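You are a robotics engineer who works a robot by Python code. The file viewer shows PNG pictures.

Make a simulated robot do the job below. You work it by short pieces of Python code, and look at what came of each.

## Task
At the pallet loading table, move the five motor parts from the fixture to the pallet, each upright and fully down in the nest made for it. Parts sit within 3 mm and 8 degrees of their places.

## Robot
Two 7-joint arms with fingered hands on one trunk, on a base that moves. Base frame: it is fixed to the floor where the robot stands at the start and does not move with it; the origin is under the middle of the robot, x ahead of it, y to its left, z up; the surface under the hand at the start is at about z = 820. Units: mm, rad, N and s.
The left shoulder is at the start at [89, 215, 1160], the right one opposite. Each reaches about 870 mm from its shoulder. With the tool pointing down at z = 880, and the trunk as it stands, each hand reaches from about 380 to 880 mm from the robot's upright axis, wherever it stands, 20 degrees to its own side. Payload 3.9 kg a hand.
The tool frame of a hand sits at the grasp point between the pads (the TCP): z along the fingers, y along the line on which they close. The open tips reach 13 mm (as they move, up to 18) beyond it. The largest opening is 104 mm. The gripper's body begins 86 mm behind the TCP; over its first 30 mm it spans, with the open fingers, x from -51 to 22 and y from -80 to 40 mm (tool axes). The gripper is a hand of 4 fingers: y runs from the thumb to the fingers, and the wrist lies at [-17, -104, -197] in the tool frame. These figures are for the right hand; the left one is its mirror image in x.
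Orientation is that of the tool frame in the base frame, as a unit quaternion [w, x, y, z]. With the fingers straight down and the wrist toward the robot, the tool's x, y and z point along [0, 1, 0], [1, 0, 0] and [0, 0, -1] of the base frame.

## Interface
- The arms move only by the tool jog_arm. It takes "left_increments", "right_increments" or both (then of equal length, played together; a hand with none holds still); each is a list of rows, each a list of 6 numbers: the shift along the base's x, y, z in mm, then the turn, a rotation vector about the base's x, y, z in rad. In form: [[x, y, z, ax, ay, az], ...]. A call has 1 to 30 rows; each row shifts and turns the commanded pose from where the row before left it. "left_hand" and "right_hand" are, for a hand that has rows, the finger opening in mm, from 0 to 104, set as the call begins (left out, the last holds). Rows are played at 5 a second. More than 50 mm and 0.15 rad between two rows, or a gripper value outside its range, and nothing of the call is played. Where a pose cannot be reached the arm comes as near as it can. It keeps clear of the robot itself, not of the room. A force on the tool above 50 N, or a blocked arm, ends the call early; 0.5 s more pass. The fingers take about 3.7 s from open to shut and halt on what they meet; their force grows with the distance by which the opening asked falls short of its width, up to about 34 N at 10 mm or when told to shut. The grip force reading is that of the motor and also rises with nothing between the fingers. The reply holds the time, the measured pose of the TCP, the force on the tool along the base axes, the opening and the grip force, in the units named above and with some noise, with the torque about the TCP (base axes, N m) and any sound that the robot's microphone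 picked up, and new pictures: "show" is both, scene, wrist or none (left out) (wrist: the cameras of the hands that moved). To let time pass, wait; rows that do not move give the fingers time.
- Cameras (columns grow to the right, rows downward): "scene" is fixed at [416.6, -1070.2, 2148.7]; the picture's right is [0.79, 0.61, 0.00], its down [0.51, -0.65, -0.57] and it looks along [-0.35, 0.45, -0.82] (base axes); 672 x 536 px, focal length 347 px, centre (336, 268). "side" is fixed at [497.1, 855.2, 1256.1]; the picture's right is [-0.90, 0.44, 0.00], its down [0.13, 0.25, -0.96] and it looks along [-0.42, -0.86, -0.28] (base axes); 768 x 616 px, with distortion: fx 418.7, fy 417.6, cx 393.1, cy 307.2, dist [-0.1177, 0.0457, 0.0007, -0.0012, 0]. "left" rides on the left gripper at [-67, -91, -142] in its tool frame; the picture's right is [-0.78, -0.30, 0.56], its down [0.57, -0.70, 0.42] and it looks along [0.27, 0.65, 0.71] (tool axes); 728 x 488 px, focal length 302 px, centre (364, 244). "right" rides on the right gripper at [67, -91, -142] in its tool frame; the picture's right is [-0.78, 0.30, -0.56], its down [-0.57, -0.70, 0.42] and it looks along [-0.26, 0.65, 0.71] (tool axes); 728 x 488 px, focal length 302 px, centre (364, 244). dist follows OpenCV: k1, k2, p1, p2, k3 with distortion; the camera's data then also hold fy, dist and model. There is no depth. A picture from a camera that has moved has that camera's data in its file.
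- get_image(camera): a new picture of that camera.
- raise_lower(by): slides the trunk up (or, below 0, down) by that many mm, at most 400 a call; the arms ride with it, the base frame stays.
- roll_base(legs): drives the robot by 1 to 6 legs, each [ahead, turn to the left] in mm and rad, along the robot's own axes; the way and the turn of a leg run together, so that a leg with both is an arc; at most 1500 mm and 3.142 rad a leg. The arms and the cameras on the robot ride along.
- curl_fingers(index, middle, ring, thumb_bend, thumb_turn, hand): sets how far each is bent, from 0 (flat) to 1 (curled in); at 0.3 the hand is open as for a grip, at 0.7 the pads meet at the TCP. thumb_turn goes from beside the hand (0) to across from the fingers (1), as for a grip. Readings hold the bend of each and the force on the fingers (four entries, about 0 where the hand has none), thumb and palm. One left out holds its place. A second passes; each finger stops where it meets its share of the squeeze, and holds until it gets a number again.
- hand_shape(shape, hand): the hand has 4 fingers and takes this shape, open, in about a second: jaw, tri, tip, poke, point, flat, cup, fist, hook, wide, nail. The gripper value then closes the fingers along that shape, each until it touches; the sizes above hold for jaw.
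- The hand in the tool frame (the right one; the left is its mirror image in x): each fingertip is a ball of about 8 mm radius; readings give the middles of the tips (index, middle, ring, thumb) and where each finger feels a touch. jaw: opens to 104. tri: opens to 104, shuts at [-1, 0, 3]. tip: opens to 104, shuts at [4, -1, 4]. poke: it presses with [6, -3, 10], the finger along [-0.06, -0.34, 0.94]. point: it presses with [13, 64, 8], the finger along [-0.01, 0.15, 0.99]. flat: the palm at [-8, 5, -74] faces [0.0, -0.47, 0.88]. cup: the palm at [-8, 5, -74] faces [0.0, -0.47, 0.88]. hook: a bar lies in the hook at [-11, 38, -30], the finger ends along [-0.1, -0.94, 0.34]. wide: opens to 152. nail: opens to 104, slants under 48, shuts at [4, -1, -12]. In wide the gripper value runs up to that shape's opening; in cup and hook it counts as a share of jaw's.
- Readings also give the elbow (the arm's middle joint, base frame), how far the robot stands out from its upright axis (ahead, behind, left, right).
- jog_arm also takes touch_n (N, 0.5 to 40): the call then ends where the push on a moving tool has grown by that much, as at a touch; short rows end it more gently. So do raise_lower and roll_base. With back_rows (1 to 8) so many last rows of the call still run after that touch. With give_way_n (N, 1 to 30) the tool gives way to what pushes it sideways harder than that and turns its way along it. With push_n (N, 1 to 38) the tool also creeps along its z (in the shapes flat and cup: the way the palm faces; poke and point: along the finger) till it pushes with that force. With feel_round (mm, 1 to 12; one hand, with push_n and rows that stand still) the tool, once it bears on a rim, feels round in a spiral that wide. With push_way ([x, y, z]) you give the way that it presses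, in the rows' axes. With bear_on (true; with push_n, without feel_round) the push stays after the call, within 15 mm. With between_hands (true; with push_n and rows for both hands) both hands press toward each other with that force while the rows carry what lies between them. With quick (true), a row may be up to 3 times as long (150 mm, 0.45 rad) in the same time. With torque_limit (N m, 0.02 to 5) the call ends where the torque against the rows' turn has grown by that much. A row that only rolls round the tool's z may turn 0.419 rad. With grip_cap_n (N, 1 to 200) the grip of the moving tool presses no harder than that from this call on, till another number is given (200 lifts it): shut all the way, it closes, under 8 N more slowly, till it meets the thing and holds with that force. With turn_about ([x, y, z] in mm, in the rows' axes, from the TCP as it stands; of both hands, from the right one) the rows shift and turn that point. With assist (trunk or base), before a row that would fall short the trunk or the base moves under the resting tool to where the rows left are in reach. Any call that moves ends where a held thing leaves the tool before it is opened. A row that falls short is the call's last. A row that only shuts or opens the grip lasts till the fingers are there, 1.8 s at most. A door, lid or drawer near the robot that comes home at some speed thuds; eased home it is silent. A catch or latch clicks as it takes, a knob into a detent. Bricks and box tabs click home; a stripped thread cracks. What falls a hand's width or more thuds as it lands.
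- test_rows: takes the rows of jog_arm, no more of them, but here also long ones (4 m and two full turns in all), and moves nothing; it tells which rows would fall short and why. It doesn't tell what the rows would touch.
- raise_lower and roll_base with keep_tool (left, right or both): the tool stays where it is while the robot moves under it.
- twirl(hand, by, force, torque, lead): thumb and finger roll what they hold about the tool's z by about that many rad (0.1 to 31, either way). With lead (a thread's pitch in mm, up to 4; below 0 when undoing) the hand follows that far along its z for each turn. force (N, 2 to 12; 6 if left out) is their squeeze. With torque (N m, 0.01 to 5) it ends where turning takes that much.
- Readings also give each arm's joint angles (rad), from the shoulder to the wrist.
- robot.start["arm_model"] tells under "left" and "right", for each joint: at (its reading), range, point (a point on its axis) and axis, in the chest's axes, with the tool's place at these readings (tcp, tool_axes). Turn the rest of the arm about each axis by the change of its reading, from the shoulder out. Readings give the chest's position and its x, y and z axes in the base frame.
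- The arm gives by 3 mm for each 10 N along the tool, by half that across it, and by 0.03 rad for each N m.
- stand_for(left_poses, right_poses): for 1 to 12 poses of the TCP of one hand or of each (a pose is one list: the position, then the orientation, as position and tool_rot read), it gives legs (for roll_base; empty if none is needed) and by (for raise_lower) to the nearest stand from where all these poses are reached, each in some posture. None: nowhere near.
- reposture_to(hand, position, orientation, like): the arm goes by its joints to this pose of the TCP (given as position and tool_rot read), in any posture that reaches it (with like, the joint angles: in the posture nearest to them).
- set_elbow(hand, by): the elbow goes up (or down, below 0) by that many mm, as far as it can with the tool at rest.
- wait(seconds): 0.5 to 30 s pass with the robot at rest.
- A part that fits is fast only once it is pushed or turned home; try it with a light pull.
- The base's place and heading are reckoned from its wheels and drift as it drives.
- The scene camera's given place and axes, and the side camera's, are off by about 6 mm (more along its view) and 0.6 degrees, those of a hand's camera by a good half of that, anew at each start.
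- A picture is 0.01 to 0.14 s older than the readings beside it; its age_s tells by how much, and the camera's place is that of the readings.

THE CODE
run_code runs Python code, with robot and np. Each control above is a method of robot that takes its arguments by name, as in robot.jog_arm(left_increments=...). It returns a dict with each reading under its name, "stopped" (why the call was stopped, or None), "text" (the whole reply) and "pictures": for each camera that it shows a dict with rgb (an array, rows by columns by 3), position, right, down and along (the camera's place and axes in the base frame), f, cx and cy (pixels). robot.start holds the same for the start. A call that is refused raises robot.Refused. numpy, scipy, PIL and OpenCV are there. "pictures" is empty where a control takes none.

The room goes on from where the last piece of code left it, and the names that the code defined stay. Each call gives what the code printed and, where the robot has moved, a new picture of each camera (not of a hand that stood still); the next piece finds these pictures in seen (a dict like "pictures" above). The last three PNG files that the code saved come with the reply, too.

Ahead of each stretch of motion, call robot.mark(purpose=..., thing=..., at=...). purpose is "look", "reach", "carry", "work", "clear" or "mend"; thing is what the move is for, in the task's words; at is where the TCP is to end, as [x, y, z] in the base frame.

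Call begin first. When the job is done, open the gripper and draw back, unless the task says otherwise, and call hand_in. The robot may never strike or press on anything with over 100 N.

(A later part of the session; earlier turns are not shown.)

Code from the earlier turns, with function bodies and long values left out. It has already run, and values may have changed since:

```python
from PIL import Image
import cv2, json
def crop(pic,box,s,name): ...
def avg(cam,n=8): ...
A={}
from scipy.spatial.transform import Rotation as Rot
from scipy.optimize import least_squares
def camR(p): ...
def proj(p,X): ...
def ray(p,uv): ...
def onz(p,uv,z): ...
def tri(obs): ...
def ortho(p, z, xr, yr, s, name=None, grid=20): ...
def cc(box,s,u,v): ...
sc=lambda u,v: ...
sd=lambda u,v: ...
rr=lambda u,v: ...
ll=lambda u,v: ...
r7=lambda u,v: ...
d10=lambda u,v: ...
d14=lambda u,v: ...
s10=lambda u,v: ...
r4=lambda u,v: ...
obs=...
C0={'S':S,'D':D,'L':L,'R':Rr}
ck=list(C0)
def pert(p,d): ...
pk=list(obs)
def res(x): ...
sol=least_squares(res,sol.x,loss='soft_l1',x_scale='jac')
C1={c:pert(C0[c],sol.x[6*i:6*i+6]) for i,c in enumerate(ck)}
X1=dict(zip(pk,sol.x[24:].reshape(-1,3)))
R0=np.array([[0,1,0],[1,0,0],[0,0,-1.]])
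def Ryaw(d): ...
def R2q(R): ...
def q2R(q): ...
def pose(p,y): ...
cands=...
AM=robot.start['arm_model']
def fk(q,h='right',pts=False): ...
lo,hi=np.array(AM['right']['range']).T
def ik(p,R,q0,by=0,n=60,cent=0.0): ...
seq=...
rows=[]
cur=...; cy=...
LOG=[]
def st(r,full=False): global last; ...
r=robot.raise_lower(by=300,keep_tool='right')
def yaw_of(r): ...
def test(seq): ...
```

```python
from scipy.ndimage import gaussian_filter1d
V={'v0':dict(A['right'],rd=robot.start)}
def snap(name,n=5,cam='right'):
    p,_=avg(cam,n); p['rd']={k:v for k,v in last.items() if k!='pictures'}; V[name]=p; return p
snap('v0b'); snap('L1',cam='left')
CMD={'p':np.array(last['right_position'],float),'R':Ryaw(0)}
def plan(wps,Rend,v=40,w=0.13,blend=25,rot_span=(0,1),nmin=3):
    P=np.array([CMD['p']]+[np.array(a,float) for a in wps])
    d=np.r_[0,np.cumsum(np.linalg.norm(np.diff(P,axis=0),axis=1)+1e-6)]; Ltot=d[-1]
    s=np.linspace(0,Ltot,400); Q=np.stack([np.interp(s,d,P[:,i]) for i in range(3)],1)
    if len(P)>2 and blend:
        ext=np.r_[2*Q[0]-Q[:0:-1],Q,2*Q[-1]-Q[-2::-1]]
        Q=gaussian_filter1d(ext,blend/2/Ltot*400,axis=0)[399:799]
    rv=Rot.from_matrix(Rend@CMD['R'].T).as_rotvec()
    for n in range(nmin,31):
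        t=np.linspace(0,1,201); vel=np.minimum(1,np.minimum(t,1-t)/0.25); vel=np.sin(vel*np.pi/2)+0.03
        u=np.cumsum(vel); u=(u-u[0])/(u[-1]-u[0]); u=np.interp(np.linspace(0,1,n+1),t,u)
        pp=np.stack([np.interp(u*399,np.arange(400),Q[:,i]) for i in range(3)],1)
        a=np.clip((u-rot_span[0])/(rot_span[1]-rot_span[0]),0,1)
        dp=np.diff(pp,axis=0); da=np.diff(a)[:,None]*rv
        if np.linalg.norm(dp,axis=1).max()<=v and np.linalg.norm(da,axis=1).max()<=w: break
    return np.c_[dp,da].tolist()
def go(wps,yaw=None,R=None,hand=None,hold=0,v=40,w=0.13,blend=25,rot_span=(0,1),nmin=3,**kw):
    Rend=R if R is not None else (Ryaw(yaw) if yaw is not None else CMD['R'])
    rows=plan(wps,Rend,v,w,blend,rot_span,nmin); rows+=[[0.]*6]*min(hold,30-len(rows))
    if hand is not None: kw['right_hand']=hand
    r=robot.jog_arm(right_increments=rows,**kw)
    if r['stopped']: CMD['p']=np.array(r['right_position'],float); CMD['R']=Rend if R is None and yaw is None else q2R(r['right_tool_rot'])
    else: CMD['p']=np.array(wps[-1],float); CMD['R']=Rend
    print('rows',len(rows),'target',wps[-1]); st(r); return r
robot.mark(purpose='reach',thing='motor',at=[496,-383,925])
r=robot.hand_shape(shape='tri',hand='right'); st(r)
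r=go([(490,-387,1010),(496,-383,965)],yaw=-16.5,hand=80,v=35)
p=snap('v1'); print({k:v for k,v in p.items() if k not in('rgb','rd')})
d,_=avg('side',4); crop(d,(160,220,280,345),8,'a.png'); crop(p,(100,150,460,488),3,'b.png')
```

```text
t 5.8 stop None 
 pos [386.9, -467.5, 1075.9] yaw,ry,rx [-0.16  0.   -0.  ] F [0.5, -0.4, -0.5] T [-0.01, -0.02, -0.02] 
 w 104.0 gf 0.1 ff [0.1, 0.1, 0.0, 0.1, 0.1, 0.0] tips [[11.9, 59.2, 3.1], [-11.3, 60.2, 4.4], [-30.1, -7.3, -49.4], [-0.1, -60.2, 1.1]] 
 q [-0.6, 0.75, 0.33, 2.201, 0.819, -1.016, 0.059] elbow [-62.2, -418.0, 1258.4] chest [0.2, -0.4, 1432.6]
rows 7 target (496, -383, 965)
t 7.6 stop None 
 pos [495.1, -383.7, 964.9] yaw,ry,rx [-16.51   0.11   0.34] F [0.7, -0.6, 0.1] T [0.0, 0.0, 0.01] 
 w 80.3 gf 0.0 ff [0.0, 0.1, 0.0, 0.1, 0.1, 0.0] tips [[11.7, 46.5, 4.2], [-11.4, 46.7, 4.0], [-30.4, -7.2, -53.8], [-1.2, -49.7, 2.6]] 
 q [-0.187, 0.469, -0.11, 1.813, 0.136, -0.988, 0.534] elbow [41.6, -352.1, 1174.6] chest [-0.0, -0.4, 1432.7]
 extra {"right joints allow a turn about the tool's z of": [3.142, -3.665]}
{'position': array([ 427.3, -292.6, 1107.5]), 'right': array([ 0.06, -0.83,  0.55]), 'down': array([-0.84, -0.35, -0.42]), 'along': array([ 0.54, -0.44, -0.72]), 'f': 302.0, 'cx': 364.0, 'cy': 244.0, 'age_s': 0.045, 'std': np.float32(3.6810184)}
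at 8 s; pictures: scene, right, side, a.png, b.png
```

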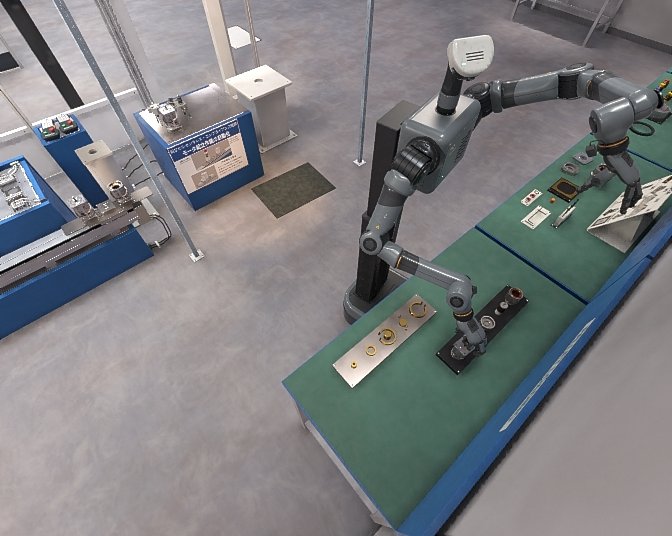

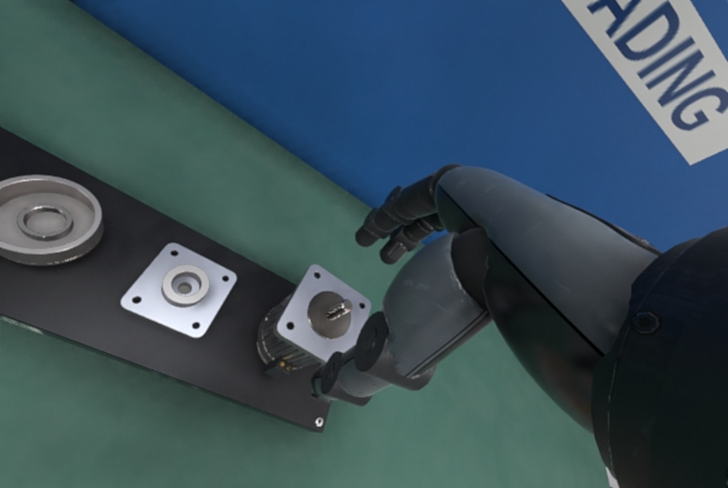

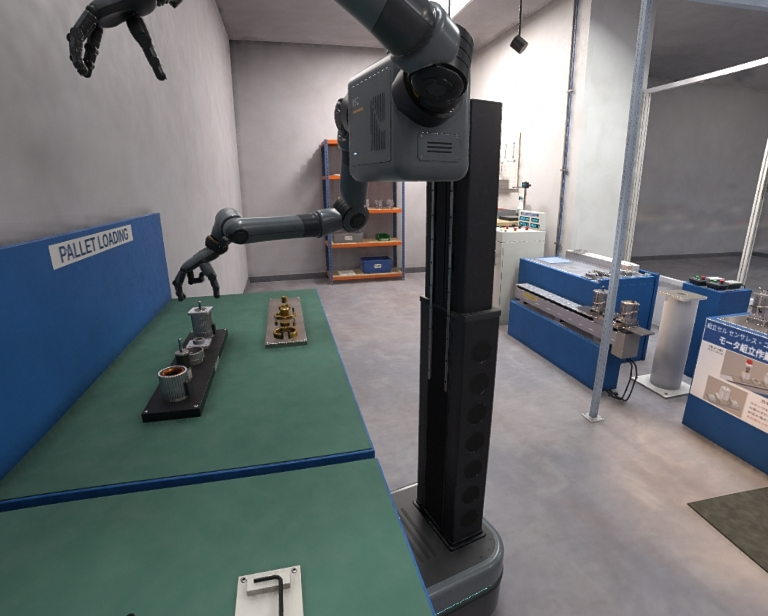

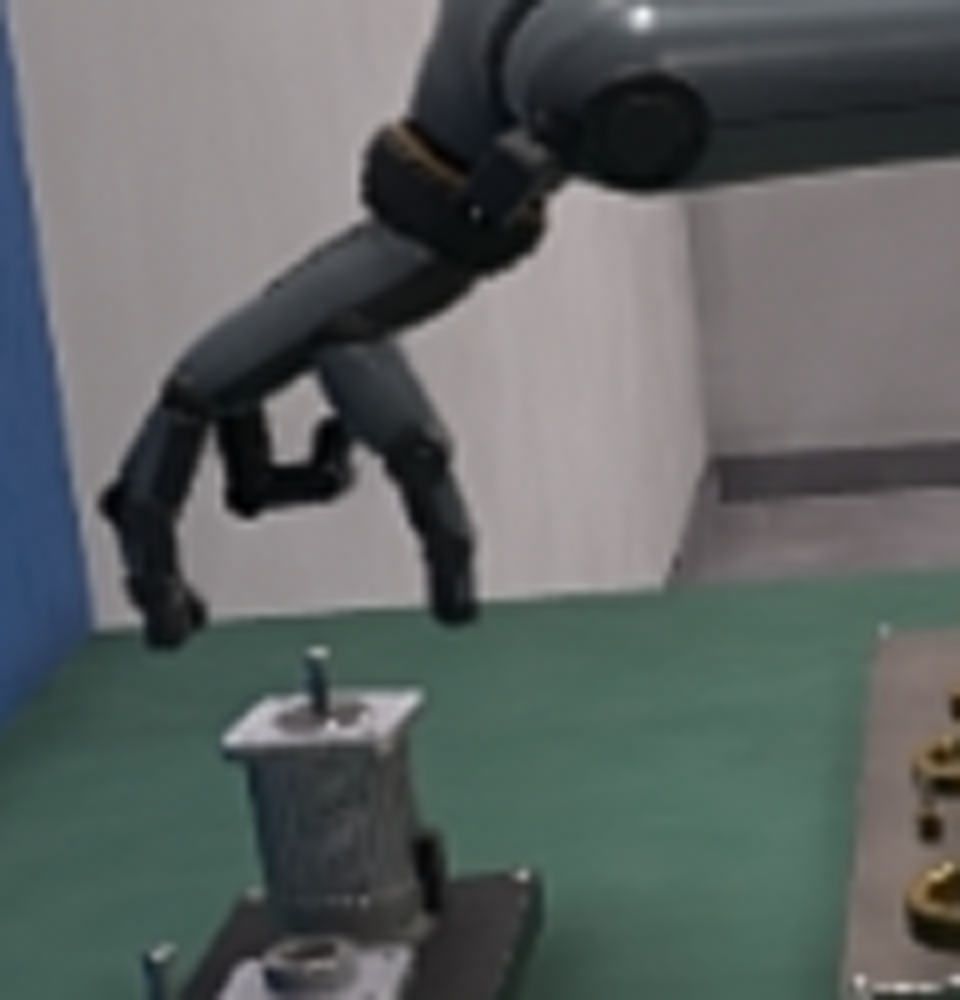

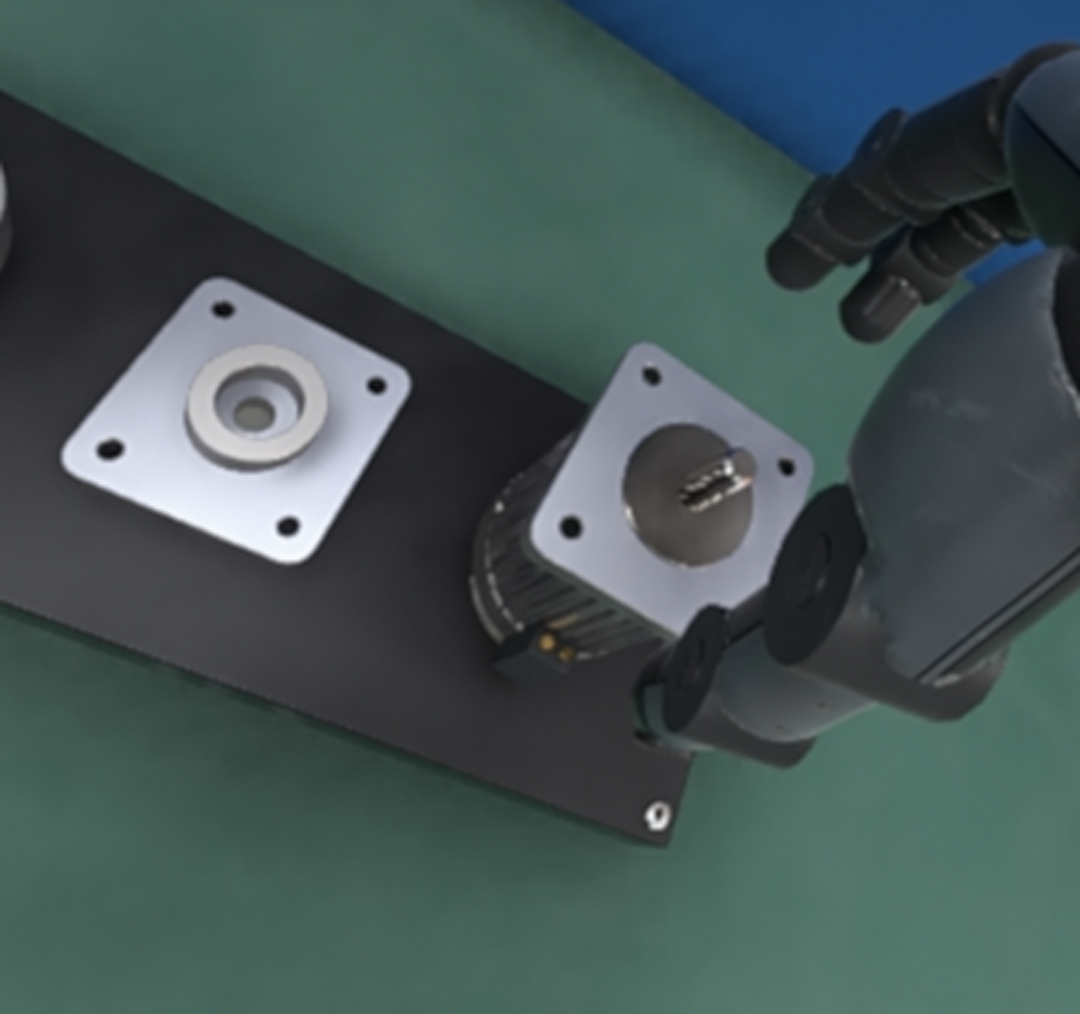

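```python
V['S']=A['scene']; V['D']=A['side']; V['L']=A['left']; V['S1'],_=avg('scene',5)
def ctype(n): return n[0] if n[0] in 'SDL' else 'R'
def blob(p,uv,rad=6,sign=-1):
    g=cv2.cvtColor(p['rgb'],cv2.COLOR_RGB2GRAY).astype(float); uv=np.array(uv,float)
    for it in range(4):
        Y,X=np.mgrid[int(uv[1])-rad-2:int(uv[1])+rad+3,int(uv[0])-rad-2:int(uv[0])+rad+3]
        d=np.hypot(X+.5-uv[0],Y+.5-uv[1]); v=g[Y,X]; bg=np.median(v[(d>rad-1)&(d<rad+1)])
        w=sign*(v-bg); w=np.clip(w/ w[d<rad].max(),0.15,0.5)-0.15; w*=d<rad
        uv=np.array([(w*(X+.5)).sum(),(w*(Y+.5)).sum()])/w.sum()
    return uv
PAR={}; PRI={}
def par(n,v,s=None):
    if n not in PAR: PAR[n]=np.atleast_1d(np.array(v,float))
    if s is not None: PRI[n]=(np.atleast_1d(np.array(v,float)),np.array(s,float))
for c,s in {'S':(6,.0105),'D':(6,.0105),'L':(2.5,.005),'R':(2.5,.005)}.items(): par('mnt'+c,np.zeros(6),[s[0]]*3+[s[1]]*3)
def cam(n,P=None):
    P=P or PAR; p=V[n]
    if '_R' not in p: p['_R']=camR(p)
    d=P['mnt'+ctype(n)]+P.get('dv'+n,0); R=Rot.from_rotvec(d[3:]).as_matrix().T@p['_R']
    q=dict(p); q['position']=p['position']+p['_R'].T@d[:3]; q['right'],q['down'],q['along']=R; return q
def useview(n):
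    if ctype(n) in 'RL': par('dv'+n,np.zeros(6),[0.4]*3+[0.0015]*3)
def toolpose(n): rd=V[n]['rd']; return np.array(rd['right_position'],float),q2R(rd['right_tool_rot'])
TERMS={}
def addpt(name,view,uv,s=0.35,fn=None):
    useview(view); uv=np.array(uv,float); f=fn or (lambda P:P[name])
    TERMS[(name,view)]=lambda P,C:(proj(C(view),f(P))-uv)/s
class Tr(dict):
    def __getitem__(s,k): s.used.add(k); return dict.__getitem__(s,k)
    def get(s,k,d=None):
        if k in s: s.used.add(k)
        return dict.get(s,k,d)
def solve(free=None,iters=8,verbose=True):
    dep={}
    for t,f in TERMS.items():
        T=Tr(PAR); T.used=set(); f(T,lambda v:cam(v,T)); dep[t]=T.used
    names=[n for n in (free or PAR)]
    terms=[t for t in TERMS if dep[t]&set(names)]
    off=dict(zip(names,np.r_[0,np.cumsum([len(PAR[n]) for n in names])])); N=sum(len(PAR[n]) for n in names)
    def mkC(P):
        ch={}
        def C(v):
            if v not in ch: ch[v]=cam(v,P)
            return ch[v]
        return C
    for it in range(iters):
        C=mkC(PAR); r0={t:np.ravel(TERMS[t](PAR,C)) for t in terms}
        ro=dict(zip(terms,np.r_[0,np.cumsum([len(r0[t]) for t in terms])])); r=np.concatenate([r0[t] for t in terms]); J=np.zeros((len(r),N))
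        for n in names:
            ts=[t for t in terms if n in dep[t]]
            for i in range(len(PAR[n])):
                P=dict(PAR); P[n]=PAR[n].copy(); P[n][i]+=1e-5; Cn=mkC(P) if n[:2] in('dv','mn') else C
                for t in ts: J[ro[t]:ro[t]+len(r0[t]),off[n]+i]=(np.ravel(TERMS[t](P,Cn))-r0[t])/1e-5
        w=1/np.sqrt(1+(r/1.5)**2); H=J.T@(J*w[:,None])+1e-4*np.eye(N); g=J.T@(w*r)
        for n in names:
            if n in PRI:
                m,s=PRI[n]; s=np.broadcast_to(s,m.shape); ix=np.arange(off[n],off[n]+len(m)); H[ix,ix]+=1/s**2; g[ix]+=(PAR[n]-m)/s**2
        dx=-np.linalg.solve(H,g)
        for n in names: PAR[n]=PAR[n]+dx[off[n]:off[n]+len(PAR[n])]
        if np.abs(dx).max()<5e-3: break
    cov=np.sqrt(np.diag(np.linalg.inv(H))); SD.update({n:cov[off[n]:off[n]+len(PAR[n])] for n in names})
    if verbose: print('rms',np.sqrt(np.mean(r**2)).round(2),'bad',[(t,float(np.abs(r0[t]).max().round(1))) for t in terms if np.abs(r0[t]).max()>3])
SD={}
def show(*ns):
    for n in ns:
        v=PAR[n].copy(); s=SD.get(n,0*v).copy()
        if n[:2] in('dv','mn'): v[3:]=np.degrees(v[3:]); s[3:]=np.degrees(s[3:])
        print(n,v,'+-',s)
def rz(d): return Rot.from_euler('z',d,degrees=True).as_matrix()
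par('hp',21.0); par('fl',[511.5,-293,858.6,-11.5]); par('mo',[496,-383,925,-16.5])
SG={'FL':(1,1),'FR':(1,-1),'NL':(-1,1),'NR':(-1,-1)}
def hole(o,k): return lambda P:P[o][:3]+rz(P[o][3])@np.array([SG[k][0]*P['hp'][0],SG[k][1]*P['hp'][0],0])
for k in pk:
    fn=hole({'fh':'fl','mh':'mo'}[k[:2]],k[2:]) if k[:2] in('fh','mh') else None
    if fn is None: par(k,X1[k])
    for c,uv in obs[k]:
        if k in('mhFL','mhNR') and c=='S': continue
        addpt(k,'v0' if c=='R' else c,uv,0.3 if c in 'RL' else 0.45,fn)
for g in ['fs','fc','pc','post']:
    TERMS[('level',g)]=(lambda ks:lambda P,C:(lambda z:(z-z.mean())/0.1)(np.array([P[k][2] for k in ks])))([k for k in pk if k.startswith(g)])
c3=lambda u,v:cc((100,150),3,u,v)
for k,uv in {'fhFL':(223,309),'fhFR':(376,385),'fhNL':(110,448),'fhNR':(288,525),'mhFL':(652,374),'mhFR':(787,466),'mhNL':(570,526)}.items():
    b=blob(V['v1'],c3(*uv)); print(k,c3(*uv),b); addpt(k,'v1',(b+c3(*uv))/2,0.25,hole({'fh':'fl','mh':'mo'}[k[:2]],k[2:]))
addpt('fsNR','v1',c3(658,815)); addpt('mshaft','v1',c3(742,463),0.5); addpt('mc','v1',c3(688,492),0.6)
solve(); show('mntR','mntL','dvv0','dvv1','hp','fl','mo','mshaft','mc','fcNR','pcFL')
t,R=toolpose('v1')
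for tip in V['v1']['rd']['right_fingertips']: print((proj(cam('v1'),t+R@tip)-[100,150])*3,(proj(V['v1'],t+R@tip)-[100,150])*3)
ortho(cam('v1'),PAR['mo'][2],(440,550),(-440,-330),8,'a.png',10)
ortho(cam('S1'),849,(200,330),(-440,-250),6,'b.png',10)
```

```text
fhFL [174.33 253.  ] [174.46 253.3 ]
fhFR [225.33 278.33] [225.59 278.64]
fhNL [136.67 299.33] [136.81 299.96]
fhNR [196. 325.] [196.09 325.57]
mhFL [317.33 274.67] [317.28 275.43]
mhFR [362.33 305.33] [362.19 305.75]
mhNL [290.   325.33] [290.44 325.9 ]
rms 0.5 bad []
mntR [ 2.28  1.32 -0.44 -0.11 -0.09 -0.17] +- [1.79 1.82 1.74 0.17 0.17 0.15]
mntL [-0.67 -0.43  2.73  0.1  -0.05 -0.06] +- [1.95 1.92 1.87 0.21 0.2  0.18]
dvv0 [-0.13 -0.05  0.12 -0.03  0.01 -0.01] +- [0.37 0.38 0.38 0.08 0.07 0.07]
dvv1 [ 0.19  0.09 -0.13  0.02 -0.02 -0.01] +- [0.37 0.38 0.38 0.08 0.08 0.07]
hp [21.02] +- [0.09]
fl [ 512.99 -293.29  855.8   -11.54] +- [1.75 1.6  2.19 0.23]
mo [ 497.77 -383.96  922.64  -17.01] +- [1.68 1.56 2.05 0.24]
mshaft [ 497.88 -383.83  946.59] +- [1.71 1.58 2.1 ]
mc [ 498.11 -383.68  922.48] +- [1.75 1.58 2.17]
fcNR [ 430.23 -431.22  839.12] +- [1.86 1.64 2.23]
pcFL [ 343.21 -262.04  832.08] +- [1.89 1.77 2.52]
[797.69 265.26] [806.64 272.68]
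[873.48 320.48] [882.47 327.64]
[1107.57  492.26] [1123.17  502.33]
[692.43 708.76] [706.54 721.05]
at 8 s; pictures: a.png, b.png
```

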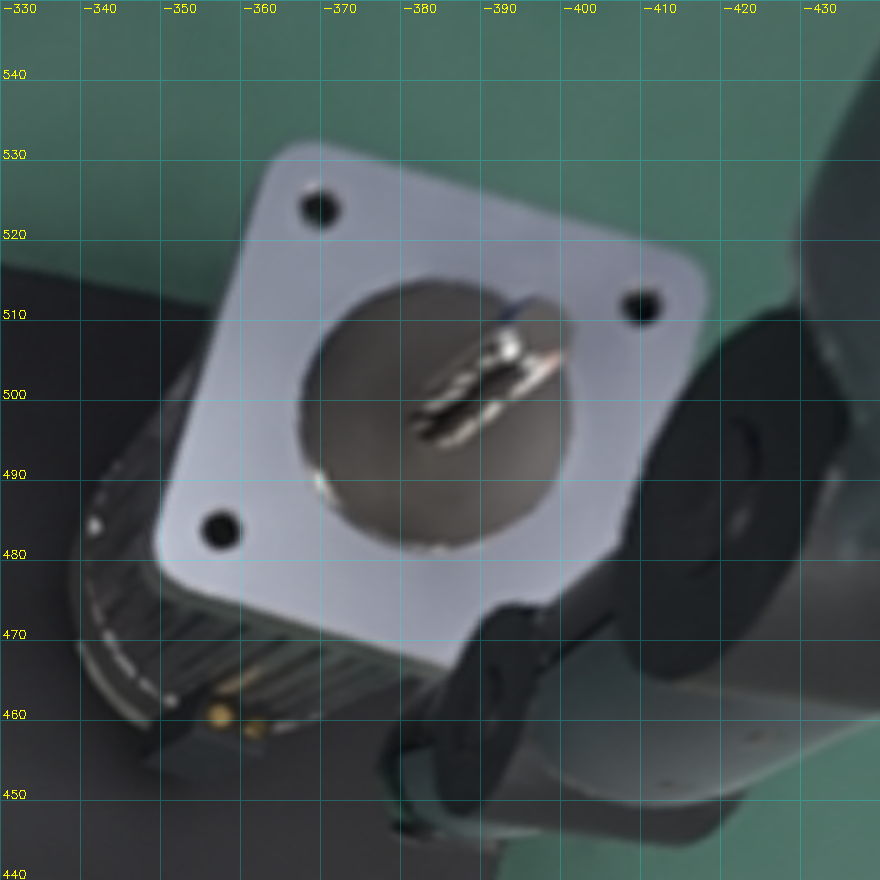

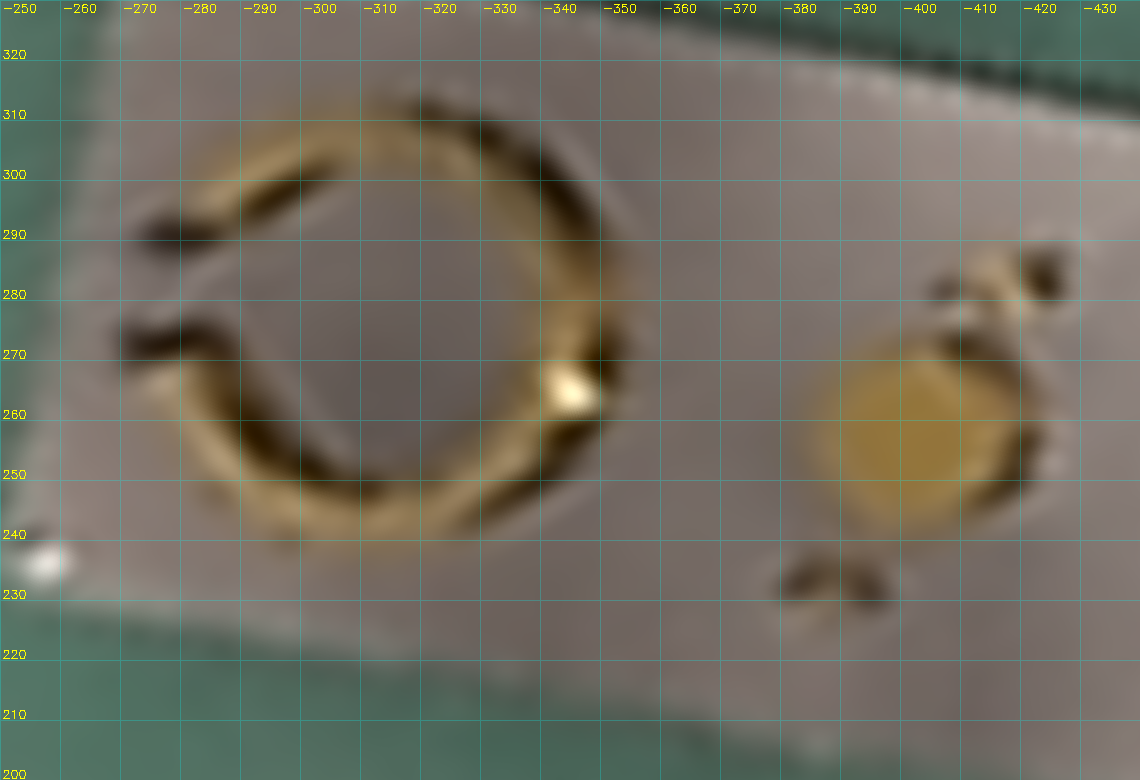

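```python
def circ(c,r,z=None,a0=0,a1=360,n=90):
    a=np.radians(np.linspace(a0,a1,n)); return np.c_[c[0]+r*np.cos(a),c[1]+r*np.sin(a),np.full(n,c[2] if z is None else z)]
def ball(c,r,cp):
    d=c-cp; d/=np.linalg.norm(d); u=np.cross(d,[0,0,1]); u/=np.linalg.norm(u); v=np.cross(d,u); a=np.linspace(0,2*np.pi,40)
    return c+r*(np.outer(np.cos(a),u)+np.outer(np.sin(a),v))
def overlay(view,curves,box,s,name=None,gamma=1,dots=True):
    c=cam(view); x0,y0,x1,y1=box
    im=cv2.resize(np.ascontiguousarray(c['rgb'][y0:y1,x0:x1]),None,fx=s,fy=s,interpolation=cv2.INTER_CUBIC)
    if gamma!=1: im=(255*(im/255.)**gamma).astype(np.uint8)
    cols=[(255,0,0),(0,255,0),(0,200,255),(255,0,255),(255,160,0),(60,60,255)]
    for i,X in enumerate(curves):
        uv=(proj(c,np.atleast_2d(X))-[x0,y0])*s-0.5
        for u in uv:
            if np.abs(u).max()<1e4: cv2.circle(im,(int(round(u[0])),int(round(u[1]))),1 if len(uv)>4 else 2,cols[i%6],-1)
    if name: Image.fromarray(im).save(name)
    return im
def tipballs(v):
    t,R=toolpose(v); return [ball(t+R@np.array(tp),8,cam(v)['position']) for tp in V[v]['rd']['right_fingertips']]
a=overlay('v1',tipballs('v1'),(345,205,425,275),8,gamma=0.55); b=overlay('v0',tipballs('v0'),(350,195,430,265),8,gamma=0.55)
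c=overlay('v1',tipballs('v1'),(295,345,375,415),8,gamma=0.55); d=overlay('v0',tipballs('v0'),(285,370,365,440),8,gamma=0.55)
Image.fromarray(np.vstack([np.hstack([a,b]),np.hstack([c,d])])).save('a.png')
m=PAR['mo']
def sq(m,z,h=29): 
    e=np.linspace(-h+5,h-5,12); pts=np.r_[np.c_[e,0*e+h],np.c_[e,0*e-h],np.c_[0*e+h,e],np.c_[0*e-h,e]]
    return np.c_[pts,np.zeros(len(pts))]@rz(m[3]).T+[m[0],m[1],z]
cv=[sq(m,m[2]),sq(m,m[2]-6),circ(m,28,m[2]-76),sq(PAR['fl'],PAR['fl'][2]),sq(PAR['fl'],PAR['fl'][2]-6)]
overlay('v0',cv,(135,155,305,280),7,'b.png',0.6); overlay('D',cv,(175,295,230,360),16,'c.png',0.6)
```

```text
at 8 s; pictures: a.png, b.png, c.png
```

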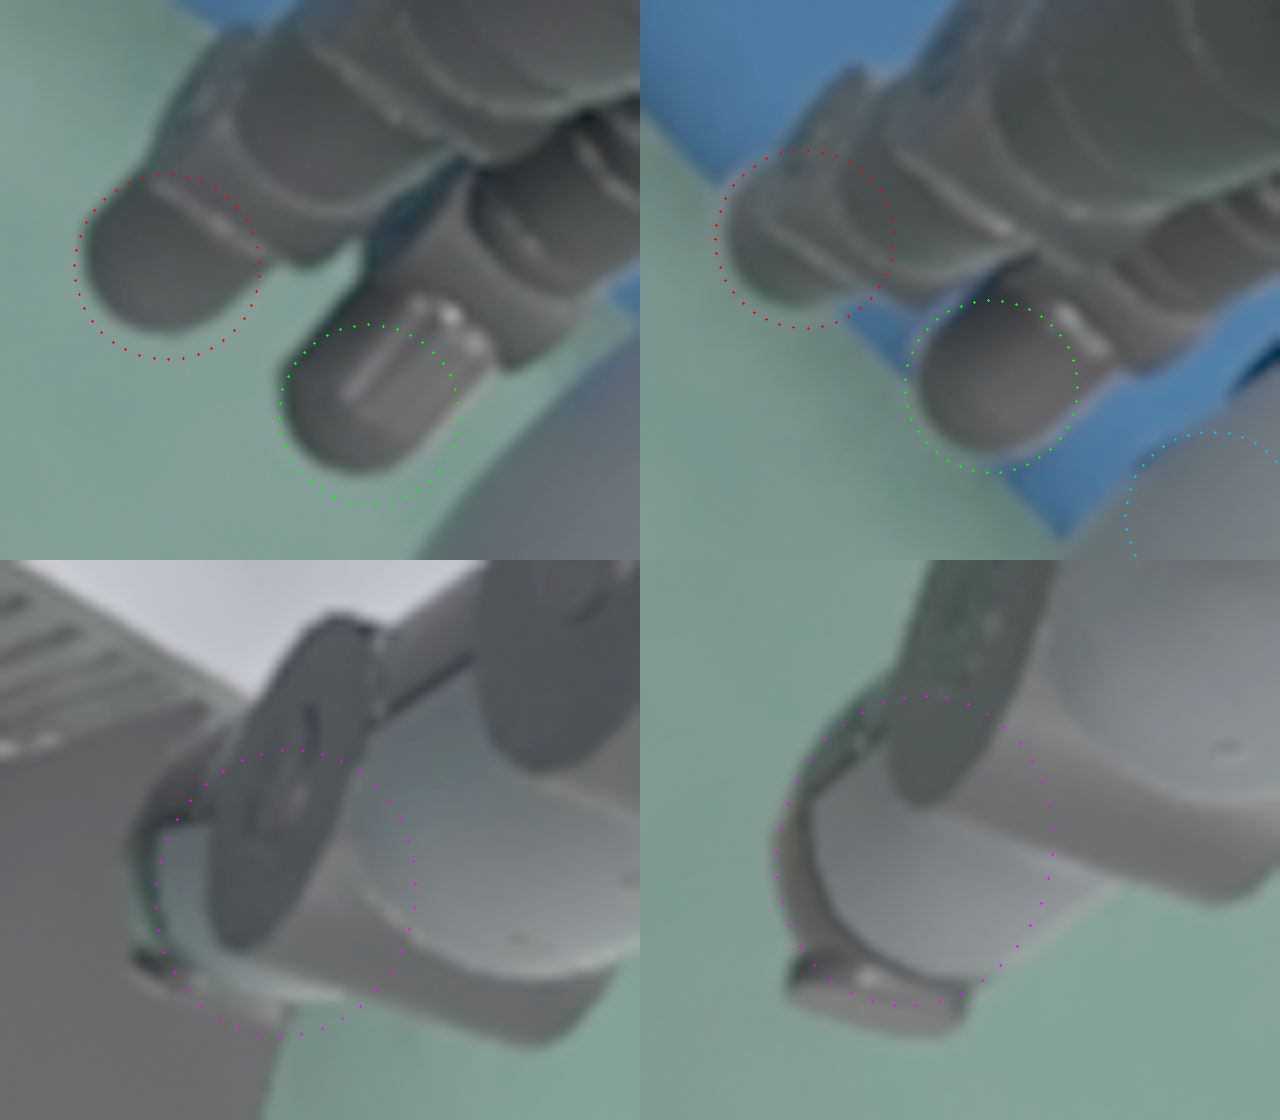

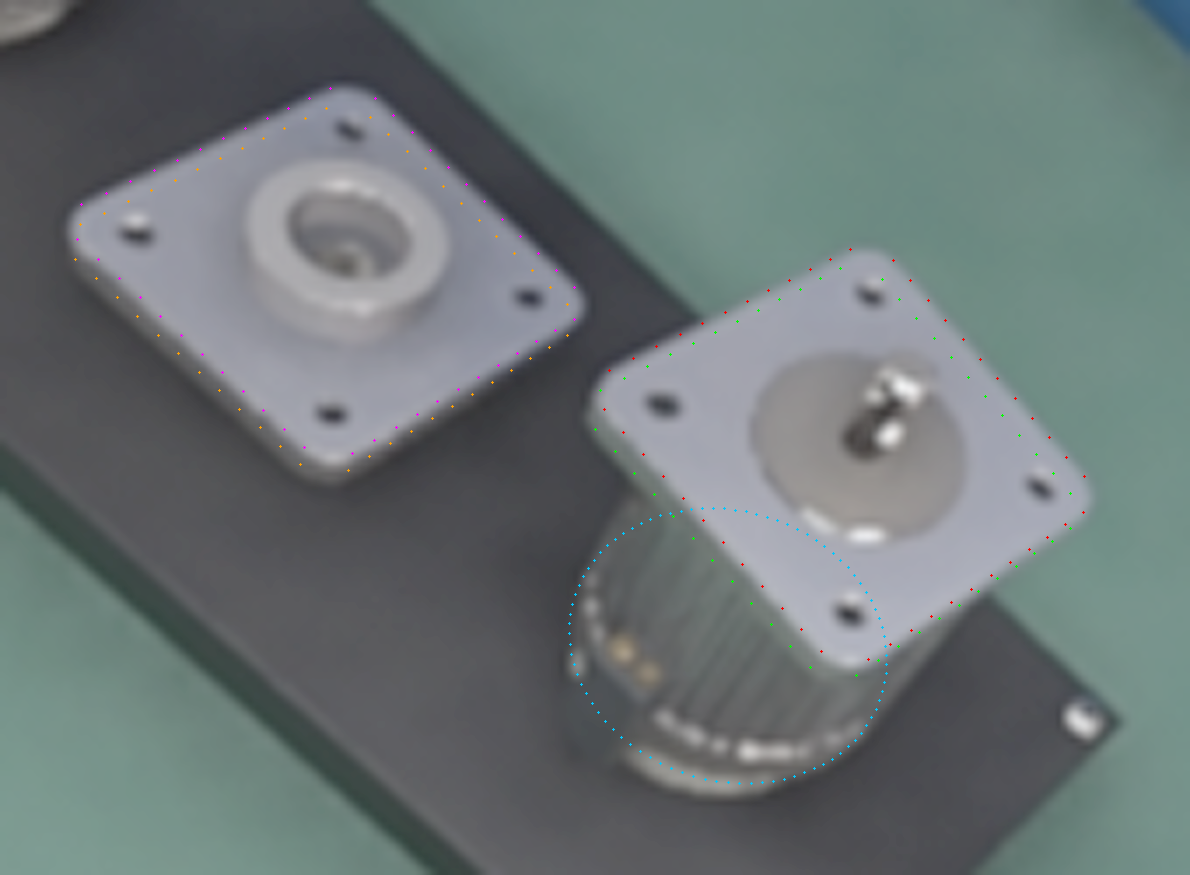

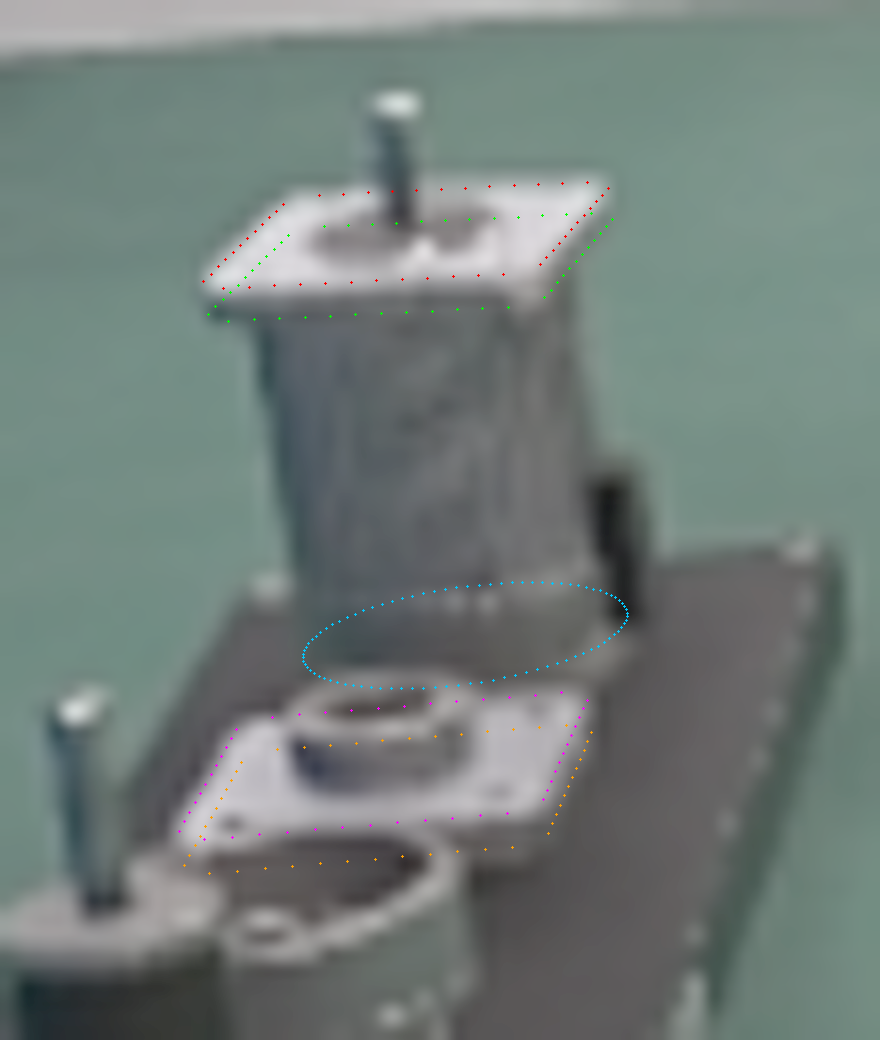

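```python
def addtip(v,i,uv,s=1.5):
    t,R=toolpose(v); X=t+R@np.array(V[v]['rd']['right_fingertips'][i]); uv=np.array(uv)
    TERMS[('tip%d'%i,v)]=lambda P,C:(proj(cam(v,{'mntR':P['mntR']}),X)-uv)/s
addtip('v0',0,(370.4,224.0));addtip('v0',1,(394.1,242.3));addtip('v1',0,(365.3,237));addtip('v1',1,(389.8,254.5))
for v in ['v0','v0b','v1']:
    t,R=toolpose(v); print(v,R.T@(V[v]['position']-t))
solve(); show('mntR','mo','fl','fcNR','pcFL')
m=PAR['mo']; g=m[:3]+Ryaw(m[3])@[0.5,1,0]+[0,0,-0.7]; print(g)
robot.mark(purpose='reach',thing='motor',at=g.round().tolist())
CMD['p']=np.array(last['right_position'],float)
r=go([g],yaw=m[3],hand=72,v=18,hold=1)
p=snap('v2'); crop(p,(240,190,460,420),4,'a.png')
```

```text
v0 [  67.04  -91.89 -143.2 ]
v0b [  68.24  -91.89 -141.  ]
v1 [  68.81  -91.41 -141.92]
rms 0.5 bad []
mntR [ 2.7   2.23 -0.56 -0.12 -0.12 -0.16] +- [0.83 0.79 1.69 0.16 0.17 0.15]
mo [ 497.03 -384.57  922.42  -17.01] +- [1.12 0.88 1.33 0.24]
fl [ 512.24 -293.83  855.56  -11.54] +- [1.22 0.97 1.56 0.23]
fcNR [ 429.44 -431.8   838.86] +- [1.27 1.04 1.64]
pcFL [ 342.4  -262.56  831.9 ] +- [1.29 1.25 2.04]
[ 498.13 -384.39  921.72]
rows 4 target [ 498.13 -384.39  921.72]
t 8.6 stop None 
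 pos [499.5, -383.0, 921.6] yaw,ry,rx [-17.09  -0.09   0.07] F [-0.2, -0.4, 0.2] T [-0.02, 0.04, -0.01] 
 w 70.6 gf 0.0 ff [0.0, 0.0, 0.1, 0.1, 0.0, 0.1] tips [[10.8, 42.5, 4.4], [-10.4, 42.9, 4.4], [-30.4, -7.2, -53.8], [-0.9, -44.9, 3.2]] 
 q [-0.159, 0.424, -0.136, 1.667, 0.075, -0.873, 0.548] elbow [51.4, -335.3, 1166.1] chest [0.3, -0.2, 1432.6]
 extra {"right joints allow a turn about the tool's z of": [2.967, -3.665]}
at 9 s; pictures: scene, right, side, a.png
```

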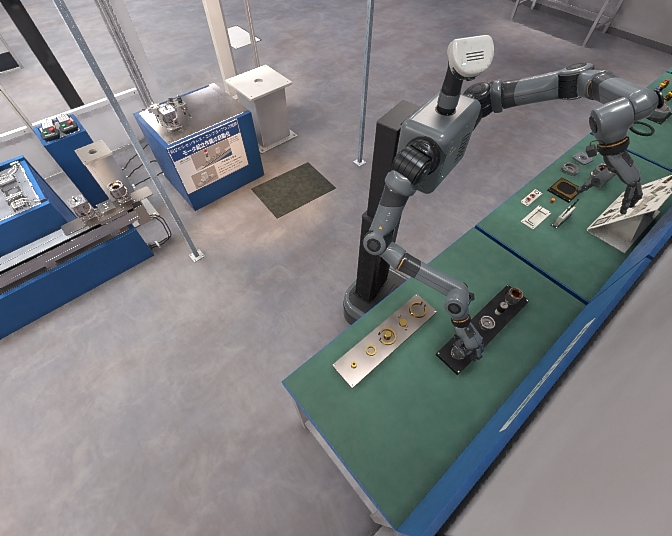

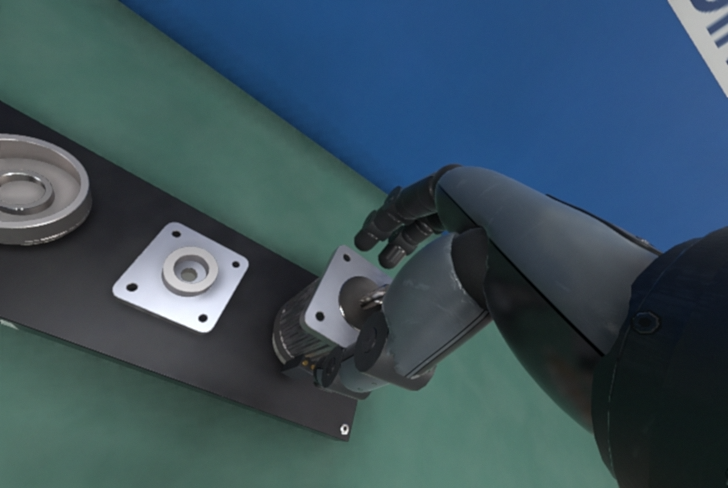

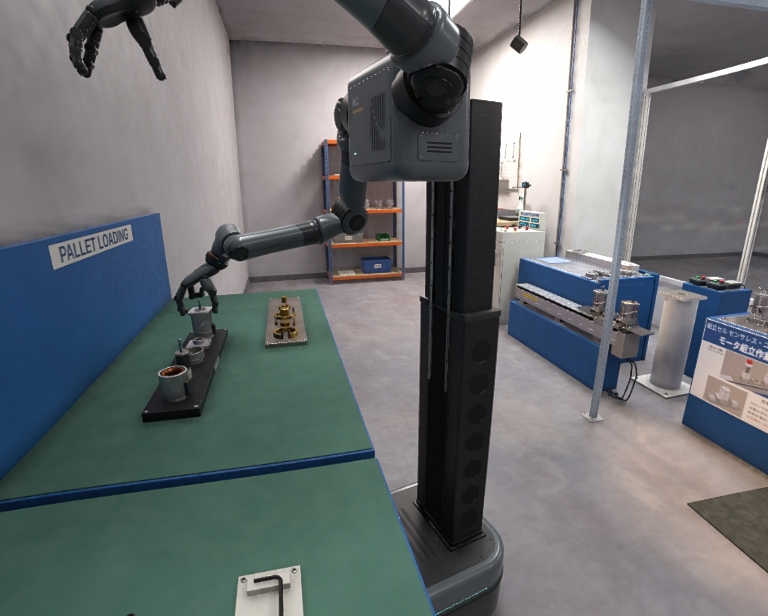

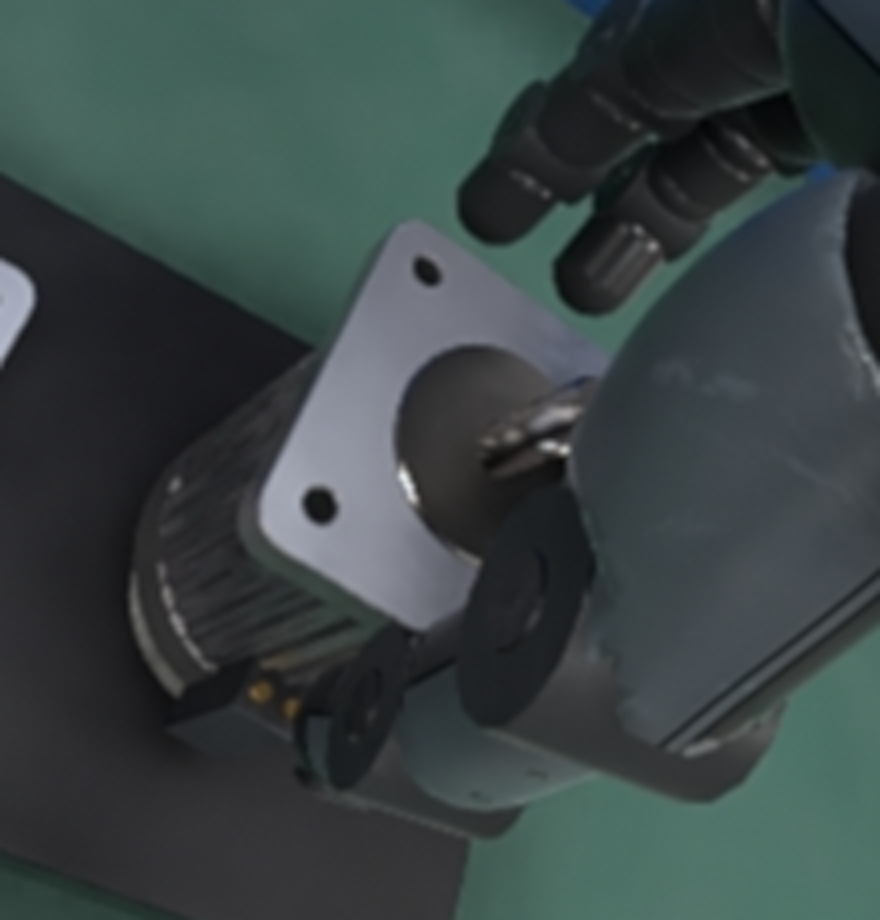

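```python
Mrot=camR(V['v0'])@R0   # camera axes in tool axes
Mpos=np.array([67,-91,-142.])
def campose(p):
    R=camR(p).T@Mrot; return p['position']-R@Mpos,R
def eul(R): return Rot.from_matrix(R@R0.T).as_euler('zyx',degrees=True)
for v in ['v0','v0b','v1','v2']:
    t,R=campose(V[v]); t2,R2=toolpose(v); t3,R3=fk(V[v]['rd']['right_joint angles']); print(v,t,eul(R),'| read',t2,eul(R2),'| fk',t3+V[v]['rd']['chest position'],eul(R3))
def autoholes(v,o,ks,rad=7,pre=None):
    for k in ks:
        f=hole(o,k); u=proj(cam(v),f(PAR)); b=blob(V[v],u,rad); print(o,k,u,b); addpt(o+k,v,b,0.25,f)
autoholes('v2','fl',SG,8); autoholes('v2','mo',['FL','NL'],7)
solve(); show('mntR','mo','fl','dvv0','dvv1','dvv2')
t,R=campose(V['v2']); print('motor in tool',R.T@(PAR['mo'][:3]-t))
V['D2'],_=avg('side',4); crop(V['D2'],(165,270,235,345),12,'a.png')
```

```text
v0 [ 386.7 -467.7 1075.8] [ 0.  0. -0.] | read [ 387.4 -468.  1074.6] [-0.16  0.   -0.  ] | fk [ 385.31 -468.2  1077.46] [-0.   -0.17 -0.04]
v0b [ 386.44 -466.08 1074.58] [ 0.06 -0.03 -0.03] | read [ 387.  -467.6 1075.5] [-0.16  0.   -0.  ] | fk [ 386.53 -467.38 1075.04] [0.03 0.01 0.08]
v1 [ 495.14 -382.27  965.06] [-16.62   0.08   0.22] | read [ 495.1 -383.7  964.9] [-16.51   0.11   0.34] | fk [ 493.97 -383.42  964.66] [-16.57   0.17   0.33]
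v2 [ 498.3  -383.78  921.55] [-17.01  -0.12  -0.07] | read [ 499.5 -383.   921.6] [-17.09  -0.09   0.07] | fk [ 499.12 -383.49  922.31] [-16.99  -0.11  -0.13]
fl FL [175.17 230.53] [176.35 234.16]
fl FR [234.84 261.4 ] [235.91 264.55]
fl NL [130.55 283.52] [132.06 287.36]
fl NR [201.77 314.82] [203.02 318.26]
mo FL [345.56 254.35] [346.69 258.  ]
mo NL [318.49 312.29] [320.12 316.53]
rms 0.5 bad []
mntR [ 2.58  1.79 -1.45 -0.23 -0.13 -0.19] +- [0.78 0.77 1.66 0.15 0.15 0.15]
mo [ 495.62 -384.58  923.08  -16.94] +- [1.03 0.86 1.23 0.22]
fl [ 510.77 -294.01  856.13  -11.55] +- [1.1  0.94 1.42 0.2 ]
dvv0 [-0.16  0.09  0.04 -0.06 -0.02 -0.02] +- [0.37 0.37 0.38 0.07 0.07 0.07]
dvv1 [ 0.4   0.68 -0.03 -0.05  0.02 -0.03] +- [0.31 0.32 0.33 0.07 0.07 0.07]
dvv2 [-0.25 -0.78 -0.04  0.1  -0.03  0.03] +- [0.33 0.32 0.33 0.08 0.07 0.07]
motor in tool [-1.56 -2.33 -1.53]
at 9 s; pictures: a.png
```

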